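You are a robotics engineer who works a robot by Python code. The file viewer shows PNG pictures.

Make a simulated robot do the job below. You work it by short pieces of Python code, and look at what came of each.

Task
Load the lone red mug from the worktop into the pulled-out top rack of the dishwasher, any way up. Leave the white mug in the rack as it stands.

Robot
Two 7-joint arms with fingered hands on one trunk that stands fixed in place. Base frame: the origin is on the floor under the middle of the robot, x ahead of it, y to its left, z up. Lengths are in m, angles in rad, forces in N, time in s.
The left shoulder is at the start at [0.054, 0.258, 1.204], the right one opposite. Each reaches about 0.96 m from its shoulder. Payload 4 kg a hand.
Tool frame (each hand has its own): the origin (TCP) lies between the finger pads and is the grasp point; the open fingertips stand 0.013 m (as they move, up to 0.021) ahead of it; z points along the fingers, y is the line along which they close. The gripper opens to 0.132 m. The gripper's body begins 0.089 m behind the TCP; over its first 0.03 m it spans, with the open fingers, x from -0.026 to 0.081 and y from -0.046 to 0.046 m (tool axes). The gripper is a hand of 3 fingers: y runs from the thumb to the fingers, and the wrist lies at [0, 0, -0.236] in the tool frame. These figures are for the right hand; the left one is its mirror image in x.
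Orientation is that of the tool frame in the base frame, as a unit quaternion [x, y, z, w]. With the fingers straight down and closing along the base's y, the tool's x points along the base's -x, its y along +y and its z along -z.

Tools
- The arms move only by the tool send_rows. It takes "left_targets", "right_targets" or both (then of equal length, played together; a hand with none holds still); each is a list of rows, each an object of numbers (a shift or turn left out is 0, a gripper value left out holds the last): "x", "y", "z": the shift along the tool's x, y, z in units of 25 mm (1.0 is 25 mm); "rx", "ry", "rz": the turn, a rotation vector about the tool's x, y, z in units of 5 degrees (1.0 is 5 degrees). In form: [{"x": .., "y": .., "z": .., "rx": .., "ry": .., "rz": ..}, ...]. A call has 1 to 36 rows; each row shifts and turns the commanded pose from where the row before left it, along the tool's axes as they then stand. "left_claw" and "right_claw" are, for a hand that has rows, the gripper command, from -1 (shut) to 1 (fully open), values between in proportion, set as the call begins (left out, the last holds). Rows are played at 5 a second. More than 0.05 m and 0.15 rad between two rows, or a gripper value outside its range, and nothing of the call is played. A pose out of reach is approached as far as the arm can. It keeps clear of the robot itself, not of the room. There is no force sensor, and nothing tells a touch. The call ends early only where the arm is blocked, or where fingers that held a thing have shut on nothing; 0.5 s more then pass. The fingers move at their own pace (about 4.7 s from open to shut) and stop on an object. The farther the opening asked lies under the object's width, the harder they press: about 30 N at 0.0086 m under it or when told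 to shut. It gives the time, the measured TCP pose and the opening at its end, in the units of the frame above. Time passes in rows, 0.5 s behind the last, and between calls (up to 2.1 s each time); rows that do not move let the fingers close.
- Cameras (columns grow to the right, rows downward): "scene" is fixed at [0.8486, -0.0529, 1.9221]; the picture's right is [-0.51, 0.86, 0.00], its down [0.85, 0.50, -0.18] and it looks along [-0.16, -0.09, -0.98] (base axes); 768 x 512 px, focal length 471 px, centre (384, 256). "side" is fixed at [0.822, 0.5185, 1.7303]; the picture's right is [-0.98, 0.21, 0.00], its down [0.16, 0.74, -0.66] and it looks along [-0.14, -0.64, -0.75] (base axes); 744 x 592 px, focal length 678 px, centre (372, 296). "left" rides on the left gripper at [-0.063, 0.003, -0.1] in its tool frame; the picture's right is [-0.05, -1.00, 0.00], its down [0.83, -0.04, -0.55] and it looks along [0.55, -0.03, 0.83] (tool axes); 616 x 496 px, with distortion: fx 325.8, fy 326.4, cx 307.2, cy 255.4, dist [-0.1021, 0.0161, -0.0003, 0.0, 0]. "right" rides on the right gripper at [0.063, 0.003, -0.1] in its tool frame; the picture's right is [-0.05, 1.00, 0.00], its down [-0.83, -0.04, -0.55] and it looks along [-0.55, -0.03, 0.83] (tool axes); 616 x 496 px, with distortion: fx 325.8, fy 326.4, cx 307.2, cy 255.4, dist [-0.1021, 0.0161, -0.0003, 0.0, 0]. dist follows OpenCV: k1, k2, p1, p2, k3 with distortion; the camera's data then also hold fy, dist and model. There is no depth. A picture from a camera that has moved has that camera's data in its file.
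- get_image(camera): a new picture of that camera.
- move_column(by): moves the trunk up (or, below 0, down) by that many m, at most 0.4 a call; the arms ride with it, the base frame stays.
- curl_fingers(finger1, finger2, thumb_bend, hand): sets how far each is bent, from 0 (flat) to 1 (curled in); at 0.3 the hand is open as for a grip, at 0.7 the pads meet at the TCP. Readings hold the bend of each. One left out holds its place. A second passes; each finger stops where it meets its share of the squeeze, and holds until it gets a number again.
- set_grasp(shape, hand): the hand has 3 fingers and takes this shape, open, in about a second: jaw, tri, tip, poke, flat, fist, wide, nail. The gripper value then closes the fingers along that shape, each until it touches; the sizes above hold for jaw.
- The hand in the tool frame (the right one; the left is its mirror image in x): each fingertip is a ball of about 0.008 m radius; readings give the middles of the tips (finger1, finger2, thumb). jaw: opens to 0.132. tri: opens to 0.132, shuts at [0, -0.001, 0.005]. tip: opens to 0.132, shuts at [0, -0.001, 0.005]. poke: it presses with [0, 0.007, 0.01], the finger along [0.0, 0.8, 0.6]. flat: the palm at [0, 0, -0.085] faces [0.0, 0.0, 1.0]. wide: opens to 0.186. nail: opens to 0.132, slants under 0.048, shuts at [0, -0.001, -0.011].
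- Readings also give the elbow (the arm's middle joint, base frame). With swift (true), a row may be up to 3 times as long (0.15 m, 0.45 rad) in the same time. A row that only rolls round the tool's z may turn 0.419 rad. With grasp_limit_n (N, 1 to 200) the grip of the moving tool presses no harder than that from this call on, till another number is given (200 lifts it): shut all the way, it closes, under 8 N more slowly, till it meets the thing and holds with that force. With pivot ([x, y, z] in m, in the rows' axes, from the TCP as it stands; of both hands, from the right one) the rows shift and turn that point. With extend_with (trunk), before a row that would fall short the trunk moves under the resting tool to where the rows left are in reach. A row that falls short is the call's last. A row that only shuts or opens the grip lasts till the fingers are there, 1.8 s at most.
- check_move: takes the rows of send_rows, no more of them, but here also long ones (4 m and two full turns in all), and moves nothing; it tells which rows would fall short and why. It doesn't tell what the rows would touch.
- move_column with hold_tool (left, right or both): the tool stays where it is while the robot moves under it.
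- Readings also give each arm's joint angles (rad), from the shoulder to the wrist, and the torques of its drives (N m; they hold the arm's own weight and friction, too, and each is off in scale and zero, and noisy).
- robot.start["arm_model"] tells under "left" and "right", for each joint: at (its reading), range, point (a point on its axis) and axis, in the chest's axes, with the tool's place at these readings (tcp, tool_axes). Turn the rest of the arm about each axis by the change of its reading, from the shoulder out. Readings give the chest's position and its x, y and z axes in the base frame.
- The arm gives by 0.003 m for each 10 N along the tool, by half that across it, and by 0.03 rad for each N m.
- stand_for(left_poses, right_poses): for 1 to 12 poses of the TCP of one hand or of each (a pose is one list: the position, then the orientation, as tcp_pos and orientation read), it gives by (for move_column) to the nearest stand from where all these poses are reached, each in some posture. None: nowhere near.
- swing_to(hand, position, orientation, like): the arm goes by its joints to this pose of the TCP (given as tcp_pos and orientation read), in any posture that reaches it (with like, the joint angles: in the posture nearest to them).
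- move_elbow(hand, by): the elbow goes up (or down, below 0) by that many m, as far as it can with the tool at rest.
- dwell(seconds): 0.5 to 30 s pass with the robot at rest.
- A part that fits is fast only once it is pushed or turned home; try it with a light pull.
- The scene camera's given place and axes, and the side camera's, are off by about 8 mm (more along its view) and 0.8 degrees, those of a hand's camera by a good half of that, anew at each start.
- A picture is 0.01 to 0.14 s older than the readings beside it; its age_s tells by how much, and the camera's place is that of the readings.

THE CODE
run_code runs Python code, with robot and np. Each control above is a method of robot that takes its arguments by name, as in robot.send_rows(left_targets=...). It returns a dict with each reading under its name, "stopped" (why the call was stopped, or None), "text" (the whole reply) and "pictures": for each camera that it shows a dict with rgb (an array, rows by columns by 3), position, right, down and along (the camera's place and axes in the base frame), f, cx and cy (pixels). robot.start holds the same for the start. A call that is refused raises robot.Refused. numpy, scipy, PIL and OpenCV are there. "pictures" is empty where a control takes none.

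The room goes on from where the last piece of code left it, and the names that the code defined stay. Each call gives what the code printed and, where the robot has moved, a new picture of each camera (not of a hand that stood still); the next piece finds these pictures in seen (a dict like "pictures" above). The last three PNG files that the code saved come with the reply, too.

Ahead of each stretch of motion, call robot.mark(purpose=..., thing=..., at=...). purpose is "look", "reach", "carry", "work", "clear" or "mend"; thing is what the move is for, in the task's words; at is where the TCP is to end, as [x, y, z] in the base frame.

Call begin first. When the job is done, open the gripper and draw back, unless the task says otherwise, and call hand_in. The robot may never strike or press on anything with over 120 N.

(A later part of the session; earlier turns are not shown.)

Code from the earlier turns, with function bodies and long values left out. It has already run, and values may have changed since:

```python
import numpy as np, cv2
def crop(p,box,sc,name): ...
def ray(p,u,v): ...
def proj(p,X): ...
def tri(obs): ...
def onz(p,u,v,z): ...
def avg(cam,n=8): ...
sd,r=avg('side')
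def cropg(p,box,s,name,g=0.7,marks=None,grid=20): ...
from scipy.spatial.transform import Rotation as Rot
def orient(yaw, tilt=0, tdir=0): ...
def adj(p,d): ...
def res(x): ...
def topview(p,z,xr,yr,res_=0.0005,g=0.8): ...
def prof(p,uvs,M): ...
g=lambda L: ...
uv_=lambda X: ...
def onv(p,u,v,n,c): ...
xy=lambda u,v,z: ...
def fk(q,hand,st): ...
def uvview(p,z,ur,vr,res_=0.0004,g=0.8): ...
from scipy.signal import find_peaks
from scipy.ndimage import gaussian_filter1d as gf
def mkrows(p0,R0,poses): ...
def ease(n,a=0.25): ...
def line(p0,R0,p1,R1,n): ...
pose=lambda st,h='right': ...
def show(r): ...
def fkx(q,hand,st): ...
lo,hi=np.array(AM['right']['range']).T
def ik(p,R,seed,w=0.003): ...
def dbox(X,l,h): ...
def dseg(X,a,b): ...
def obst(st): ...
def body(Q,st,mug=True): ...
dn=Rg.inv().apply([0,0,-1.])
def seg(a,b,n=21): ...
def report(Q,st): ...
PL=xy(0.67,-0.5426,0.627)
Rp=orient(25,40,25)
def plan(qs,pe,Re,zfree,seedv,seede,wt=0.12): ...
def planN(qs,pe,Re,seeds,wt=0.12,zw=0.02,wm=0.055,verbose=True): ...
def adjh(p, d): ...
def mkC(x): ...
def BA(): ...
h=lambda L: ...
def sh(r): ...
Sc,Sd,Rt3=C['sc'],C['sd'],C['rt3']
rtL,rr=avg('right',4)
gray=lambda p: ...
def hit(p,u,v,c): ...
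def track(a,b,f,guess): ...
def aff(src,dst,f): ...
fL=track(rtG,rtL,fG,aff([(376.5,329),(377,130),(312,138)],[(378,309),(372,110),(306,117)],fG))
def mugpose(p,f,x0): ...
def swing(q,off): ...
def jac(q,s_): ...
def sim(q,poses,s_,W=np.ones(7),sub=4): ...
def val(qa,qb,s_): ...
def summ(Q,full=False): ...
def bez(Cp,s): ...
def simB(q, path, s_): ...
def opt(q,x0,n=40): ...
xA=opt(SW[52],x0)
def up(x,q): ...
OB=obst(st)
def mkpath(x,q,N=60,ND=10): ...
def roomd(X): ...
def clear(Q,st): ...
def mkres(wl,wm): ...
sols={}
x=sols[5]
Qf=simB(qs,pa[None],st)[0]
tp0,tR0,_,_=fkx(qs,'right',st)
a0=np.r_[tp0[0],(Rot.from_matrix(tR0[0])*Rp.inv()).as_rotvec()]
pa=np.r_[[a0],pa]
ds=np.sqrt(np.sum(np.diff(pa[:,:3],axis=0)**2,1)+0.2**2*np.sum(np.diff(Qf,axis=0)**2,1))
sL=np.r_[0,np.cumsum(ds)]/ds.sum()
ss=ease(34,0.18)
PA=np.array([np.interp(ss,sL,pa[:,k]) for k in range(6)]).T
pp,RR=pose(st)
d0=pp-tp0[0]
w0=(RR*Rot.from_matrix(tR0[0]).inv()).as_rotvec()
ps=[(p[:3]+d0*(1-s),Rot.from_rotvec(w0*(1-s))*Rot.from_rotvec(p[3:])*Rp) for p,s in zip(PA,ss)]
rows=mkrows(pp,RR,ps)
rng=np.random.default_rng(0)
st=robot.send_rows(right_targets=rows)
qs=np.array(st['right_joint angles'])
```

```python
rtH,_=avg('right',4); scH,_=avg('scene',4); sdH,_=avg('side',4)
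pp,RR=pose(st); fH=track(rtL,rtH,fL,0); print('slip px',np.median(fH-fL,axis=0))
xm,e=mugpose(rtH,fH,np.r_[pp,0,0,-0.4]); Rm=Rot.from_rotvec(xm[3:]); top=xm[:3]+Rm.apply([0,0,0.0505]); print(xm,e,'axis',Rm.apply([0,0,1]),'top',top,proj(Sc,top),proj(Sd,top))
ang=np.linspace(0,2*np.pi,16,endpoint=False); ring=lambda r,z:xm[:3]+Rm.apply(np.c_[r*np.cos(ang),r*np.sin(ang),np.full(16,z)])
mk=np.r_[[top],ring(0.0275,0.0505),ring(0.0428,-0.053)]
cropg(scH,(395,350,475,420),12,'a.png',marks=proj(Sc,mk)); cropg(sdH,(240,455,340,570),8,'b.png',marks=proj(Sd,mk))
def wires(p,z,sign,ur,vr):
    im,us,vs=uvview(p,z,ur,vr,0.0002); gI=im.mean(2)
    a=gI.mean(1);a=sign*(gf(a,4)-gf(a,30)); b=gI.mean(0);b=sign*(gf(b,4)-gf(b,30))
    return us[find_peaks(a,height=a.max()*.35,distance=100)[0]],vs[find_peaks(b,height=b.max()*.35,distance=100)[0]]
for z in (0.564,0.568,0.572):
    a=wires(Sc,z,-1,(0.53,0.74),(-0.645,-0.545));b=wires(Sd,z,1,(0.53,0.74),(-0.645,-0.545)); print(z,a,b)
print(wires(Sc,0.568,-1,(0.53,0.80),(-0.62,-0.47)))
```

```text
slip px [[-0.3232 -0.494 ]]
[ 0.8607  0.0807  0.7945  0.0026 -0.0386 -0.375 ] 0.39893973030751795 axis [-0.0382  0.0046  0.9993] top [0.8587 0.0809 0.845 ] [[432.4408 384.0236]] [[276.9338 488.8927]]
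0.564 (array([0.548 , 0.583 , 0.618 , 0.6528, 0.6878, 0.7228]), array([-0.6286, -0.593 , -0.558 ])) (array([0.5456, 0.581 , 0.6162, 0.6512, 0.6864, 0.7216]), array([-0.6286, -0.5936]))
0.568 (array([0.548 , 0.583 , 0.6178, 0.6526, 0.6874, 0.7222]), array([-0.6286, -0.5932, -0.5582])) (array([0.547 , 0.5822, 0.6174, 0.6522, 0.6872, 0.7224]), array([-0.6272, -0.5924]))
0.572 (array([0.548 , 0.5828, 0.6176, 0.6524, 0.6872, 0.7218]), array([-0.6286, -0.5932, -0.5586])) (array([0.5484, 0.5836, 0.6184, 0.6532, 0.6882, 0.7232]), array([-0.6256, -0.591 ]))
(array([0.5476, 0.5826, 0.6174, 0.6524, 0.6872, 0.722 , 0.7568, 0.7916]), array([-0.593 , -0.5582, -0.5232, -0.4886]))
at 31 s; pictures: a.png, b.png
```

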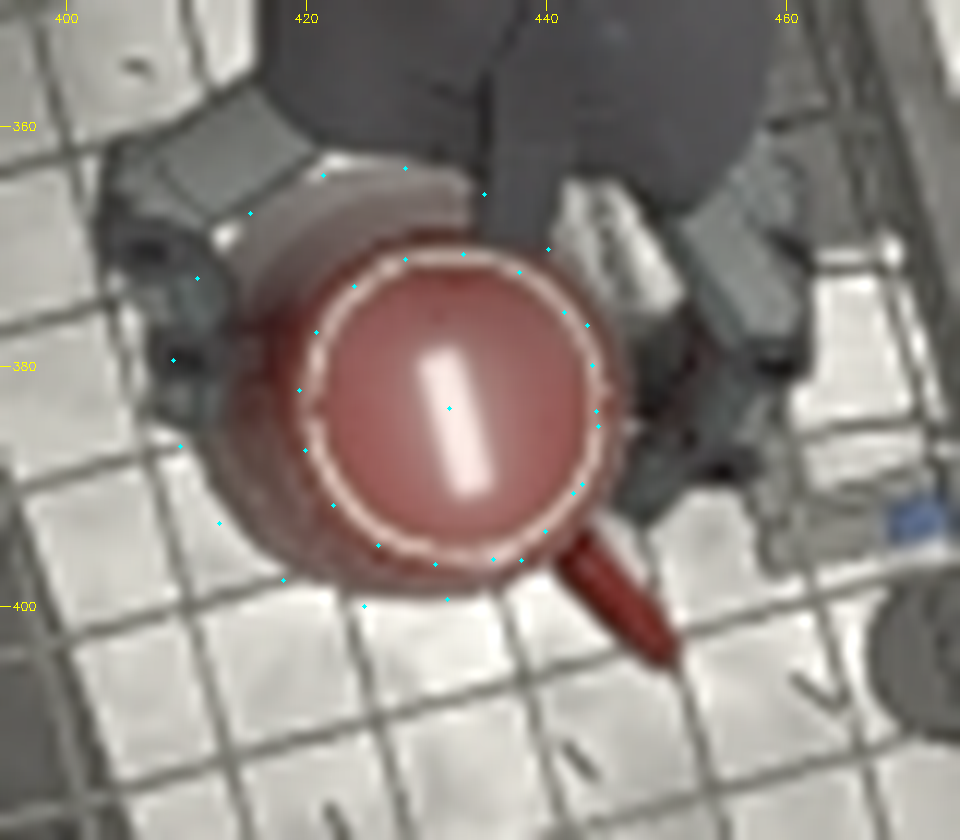

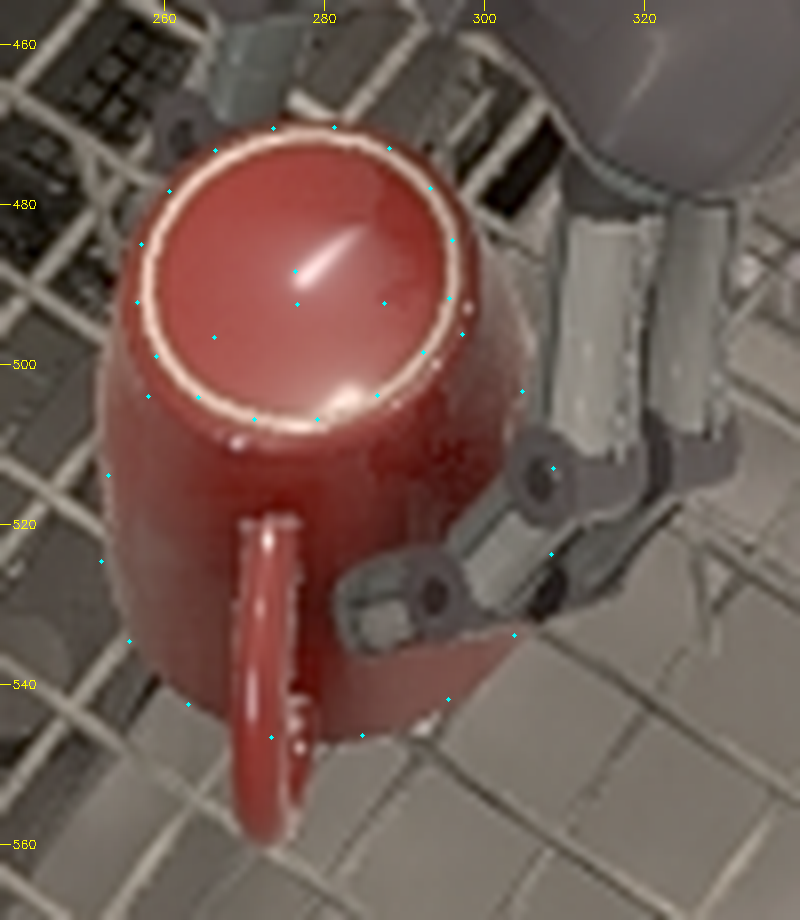

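```python
tt=tri([(Sc,433.0,383.75),(Sd,277.6,490.0)]); print(tt,top-tt[0])
ax=Rm.apply([0,0,1]); Rc=Rot.from_rotvec(np.cross(ax,[0,0,1]))
rim=xm[:3]+Rm.apply([0,0,-0.053])
tgt=xy(0.670,-0.5425,0.5725)
pE=tgt+Rc.apply(pp-rim); RE=Rc*RR
w=np.array([6,13,19,22,22,21,19,16,12,8,5,3,2,1.5]); sE=np.cumsum(w)/w.sum()
ps=[(pp+(pE-pp)*[min(1,s*1.6),min(1,s*1.6),s],Rot.from_rotvec(Rc.as_rotvec()*min(1,s*1.6))*RR) for s in sE]
summ(sim(qs,ps,st)); rows=mkrows(pp,RR,ps); t=robot.check_move(right_targets=rows)['text']; print(pE,t)
if t.startswith('every row'):
    robot.mark(purpose="carry",thing="red mug",at=[float(x) for x in pE])
    st=robot.send_rows(right_targets=rows); sh(st); qs=np.array(st['right_joint angles'])
    rtP,_=avg('right',3); fP=track(rtH,rtP,fH,0); print('shift px',np.median(fP-fH,axis=0))
```

```text
(array([0.8579, 0.0819, 0.8433]), [0.0002, 0.0002]) [ 0.0008 -0.001   0.0017]
[ 2.1   0.19 -1.31] -> [ 1.88  0.17 -1.42  1.06 -2.12  0.96  2.11] room 0.039 part 4 [ 0.16 -0.57  0.91] self 0.088 lim 0.57 tilt 2 len 0.17
[0.8566 0.0872 0.6324] every row is in reach
right fingertips at the last pose, as now bent (base frame): [[0.834, 0.12, 0.62], [0.852, 0.126, 0.635], [0.878, 0.046, 0.627]]
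{'stopped': None, 'time_s': 34.1, 'left_tcp_pos': [0.4864, 0.0493, 0.8868], 'right_tcp_pos': [0.8577, 0.0862, 0.634], 'right_orientation': [-0.2, 0.923, 0.079, 0.318], 'right_opening': 0.0682, 'right_shape': 'jaw', 'right_bend': [0.5, 0.51, 0.48], 'right_fingertips': [[0.0117, 0.0409, 0.0047], [-0.0113, 0.0388, 0.0057], [0.0002, -0.0448, 0.004]], 'right_joint angles': [1.888, 0.176, -1.419, 1.073, -2.122, 0.967, 2.122], 'right_joint torques': [21.14, -0.9, 6.63, 2.66, 0.55, -0.13, -0.08], 'right_elbow': [0.5079, -0.2873, 0.8519], "right joints allow a turn about the tool's z of": [1.222, -5.061], 'chest position': [0.1444, 0.0012, 0.9364]}
shift px [[0.1772 1.3778]]
at 34 s; pictures: scene, right, side
```

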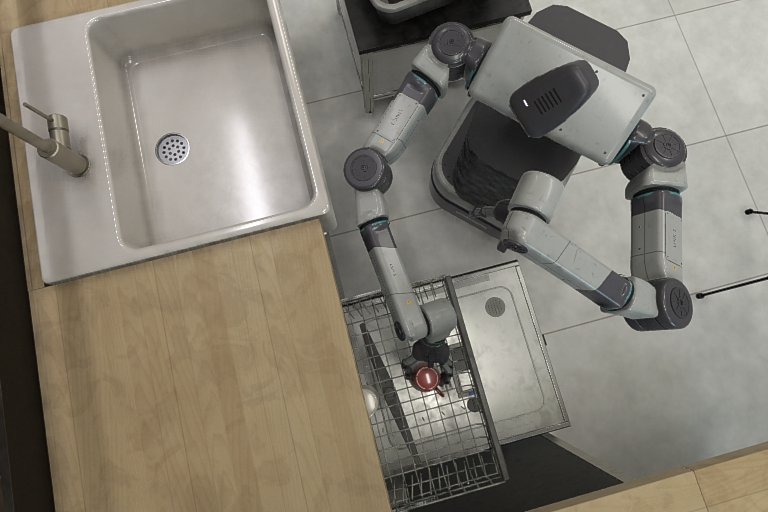

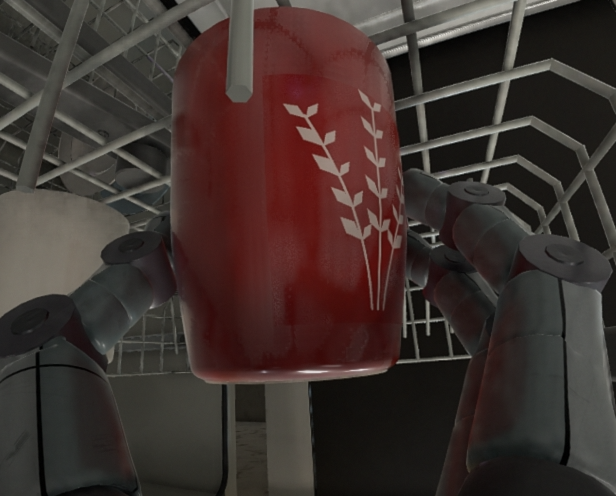

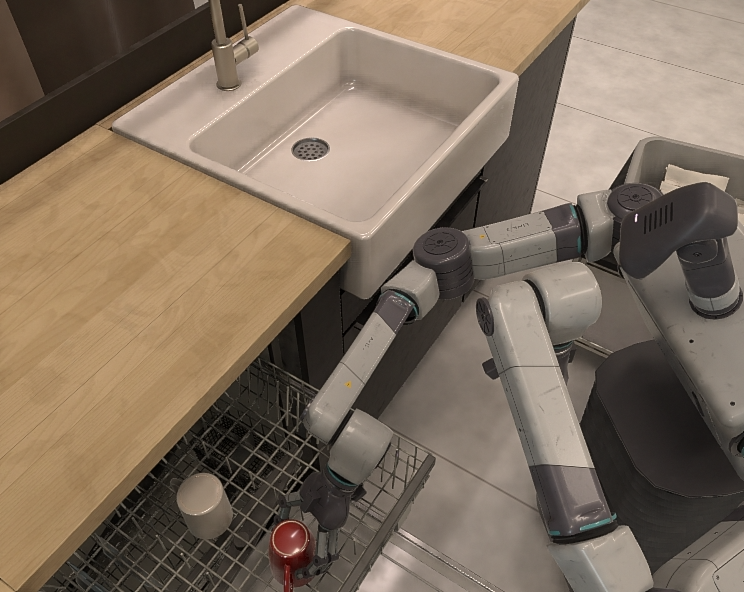

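```python
pp,RR=pose(st); bk=-np.array([np.cos(np.radians(25)),np.sin(np.radians(25)),0])
ps=[(pp+np.array([0,0,0.21*s])+bk*0.025*s**2,RR) for s in ease(11,0.35)]
summ(sim(qs,ps,st))
robot.mark(purpose="clear",thing="red mug",at=[float(x) for x in ps[-1][0]])
r=robot.send_rows(right_targets=[dict(x=0.0)]*5,right_claw=1); sh(r)
if r['right_opening']>0.098:
    st=robot.send_rows(right_targets=mkrows(pp,RR,ps)); sh(st)
```

```text
[ 1.89  0.18 -1.42] -> [ 2.14  0.22 -1.28  1.16 -1.95  1.26  2.08] room 0.038 part 4 [ 0.16 -0.57  0.91] self 0.074 lim 0.57 tilt 2 len 0.21
{'stopped': None, 'time_s': 36.7, 'left_tcp_pos': [0.4867, 0.0494, 0.8869], 'right_tcp_pos': [0.8576, 0.0852, 0.6305], 'right_orientation': [-0.201, 0.924, 0.079, 0.317], 'right_opening': 0.1315, 'right_shape': 'jaw', 'right_bend': [0.3, 0.3, 0.29], 'right_fingertips': [[0.0125, 0.0743, 0.0056], [-0.0126, 0.0734, 0.0044], [0.0001, -0.0742, 0.0044]], 'right_joint angles': [1.885, 0.175, -1.421, 1.07, -2.122, 0.965, 2.121], 'right_joint torques': [24.66, -0.88, 7.78, 3.44, 0.48, -0.49, -0.03], 'right_elbow': [0.5044, -0.2868, 0.8512], "right joints allow a turn about the tool's z of": [1.222, -5.061], 'chest position': [0.1454, 0.0008, 0.9355]}
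{'stopped': None, 'time_s': 39.3, 'left_tcp_pos': [0.4868, 0.0494, 0.8868], 'right_tcp_pos': [0.8343, 0.0747, 0.8405], 'right_orientation': [-0.201, 0.924, 0.079, 0.317], 'right_opening': 0.1315, 'right_shape': 'jaw', 'right_bend': [0.3, 0.3, 0.29], 'right_fingertips': [[0.0125, 0.0743, 0.0056], [-0.0126, 0.0734, 0.0044], [0.0001, -0.0742, 0.0044]], 'right_joint angles': [2.154, 0.222, -1.285, 1.173, -1.95, 1.271, 2.093], 'right_joint torques': [24.84, 0.24, 8.2, 2.03, 0.46, -0.48, -0.05], 'right_elbow': [0.5101, -0.3012, 0.9487], "right joints allow a turn about the tool's z of": [1.222, -5.061], 'chest position': [0.1461, 0.0013, 0.9342]}
at 39 s; pictures: scene, right, side
```

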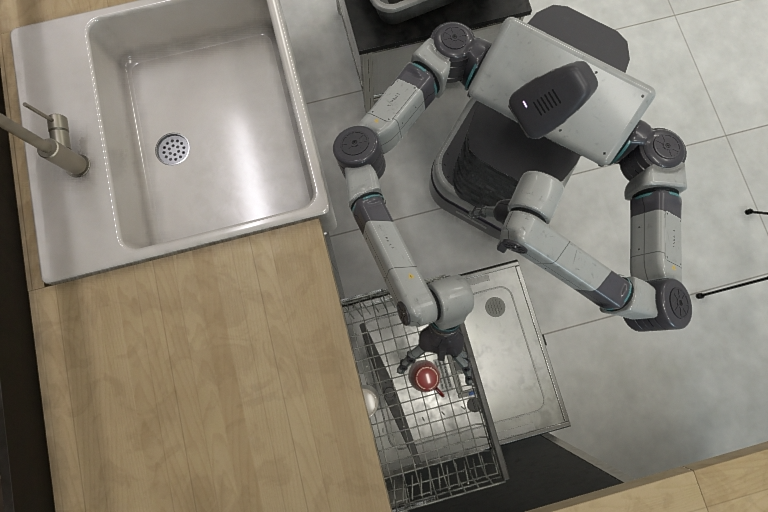

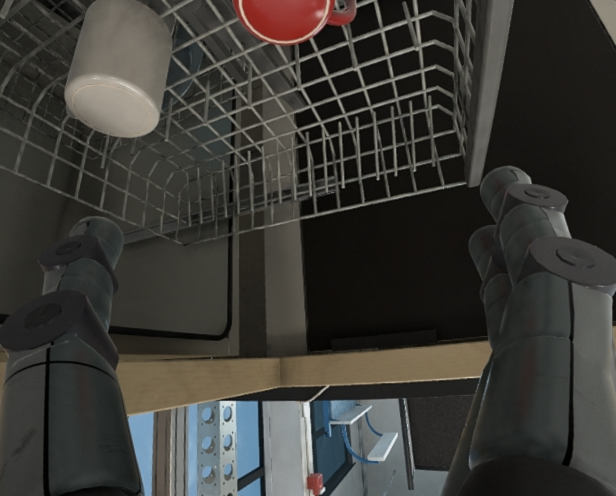

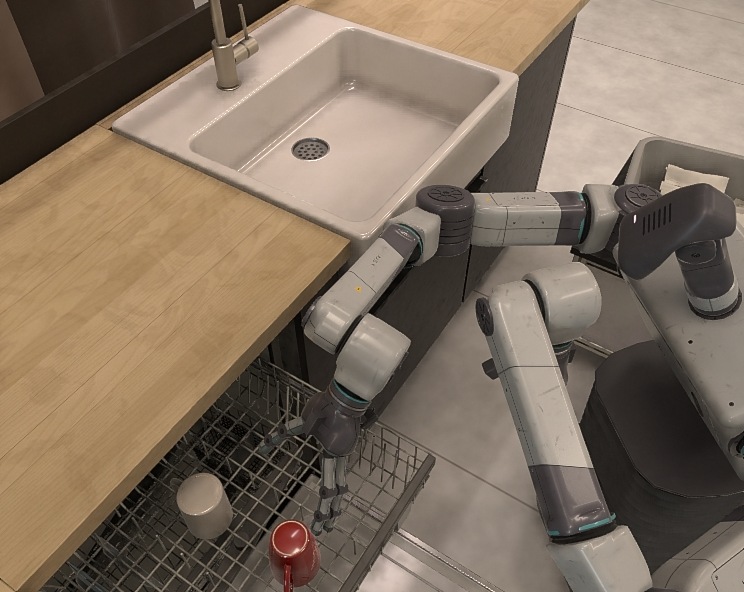

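```python
scE,_=avg('scene',4); sdE,_=avg('side',4)
c=tgt+[0,0,-0.001]; rg=lambda r,z:c+np.c_[r*np.cos(ang),r*np.sin(ang),np.full(16,z)]
mk=np.r_[rg(0.0275,0.1035),rg(0.0428,0)]
cropg(scE,(355,335,495,425),8,'a.png',marks=proj(Sc,mk)); cropg(sdE,(160,455,400,592),5,'b.png',marks=proj(Sd,mk))
for nm,(a,b,c_,d) in {'white mug':(170,465,240,545),'rack front':(385,440,440,530)}.items():
    print(nm,cv2.phaseCorrelate(np.float32(gray(sd)[b:d,a:c_]),np.float32(gray(sdE)[b:d,a:c_])))
print('red still',cv2.phaseCorrelate(np.float32(gray(seen['side'])[512:592,260:324]),np.float32(gray(sdE)[512:592,260:324])))
```

```text
white mug ((-0.11519219173789708, -0.03713992888077655), 0.9899902474549082)
rack front ((-0.024003757913099832, -0.00016844566960827478), 0.8585045649387218)
red still ((-0.015091419769603931, 0.006073152681665306), 0.9956756484694779)
at 39 s; pictures: a.png, b.png
```

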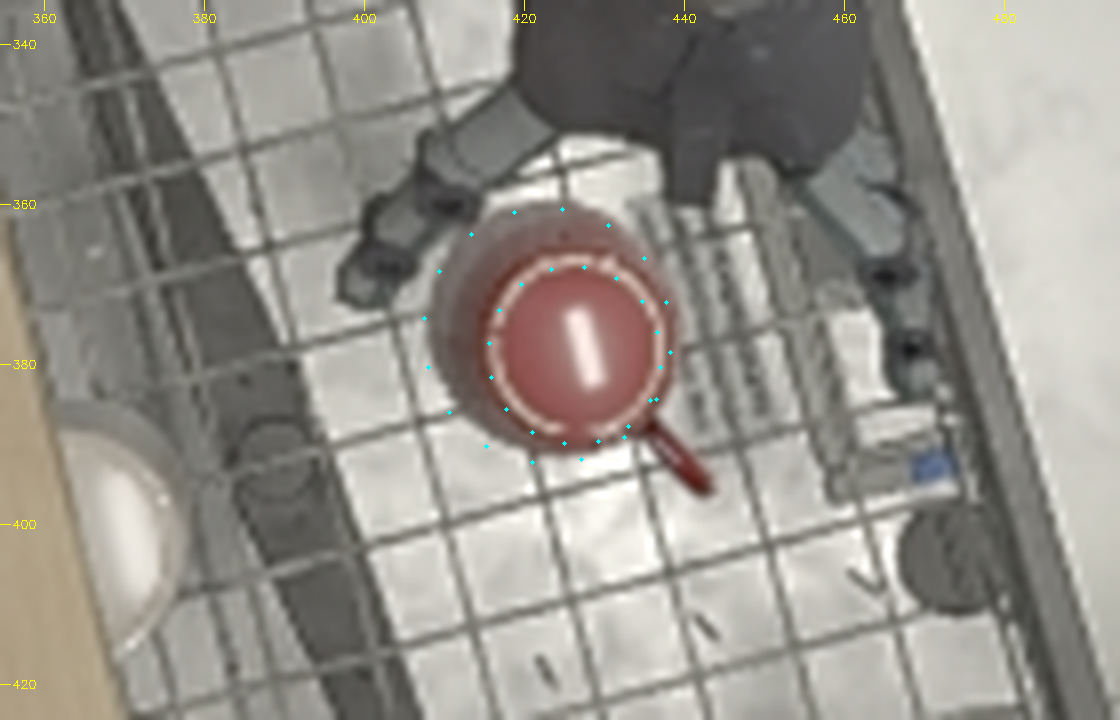

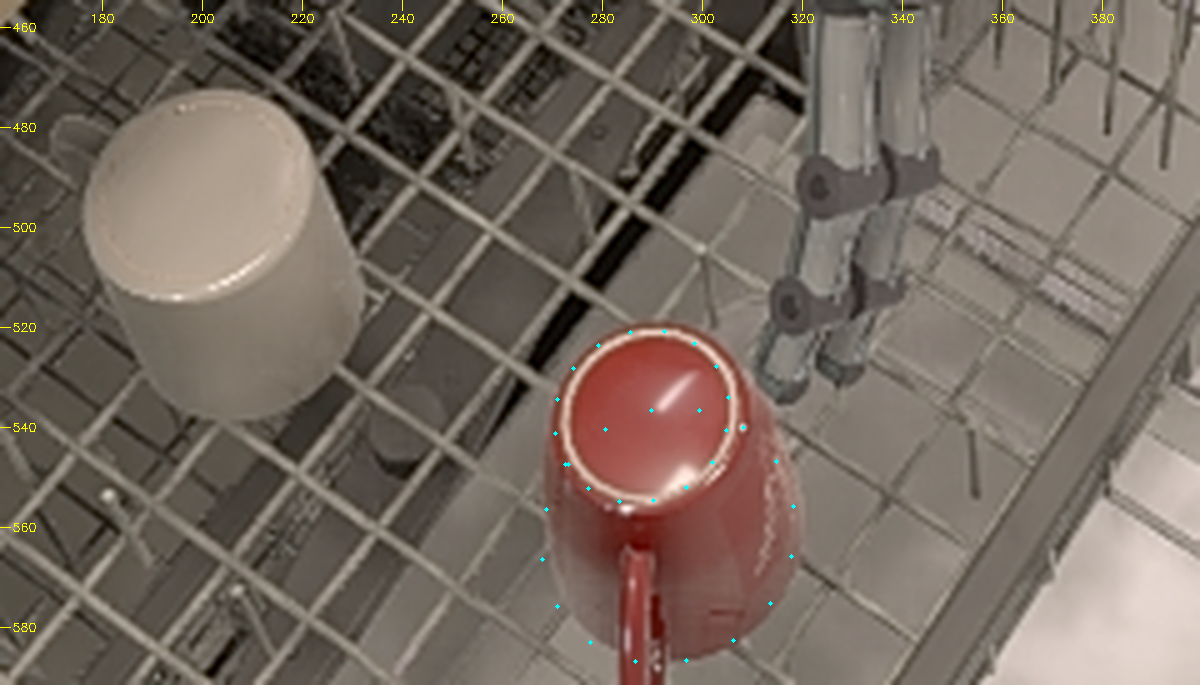

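Request:
hand_in()

```text
Handed in.
```

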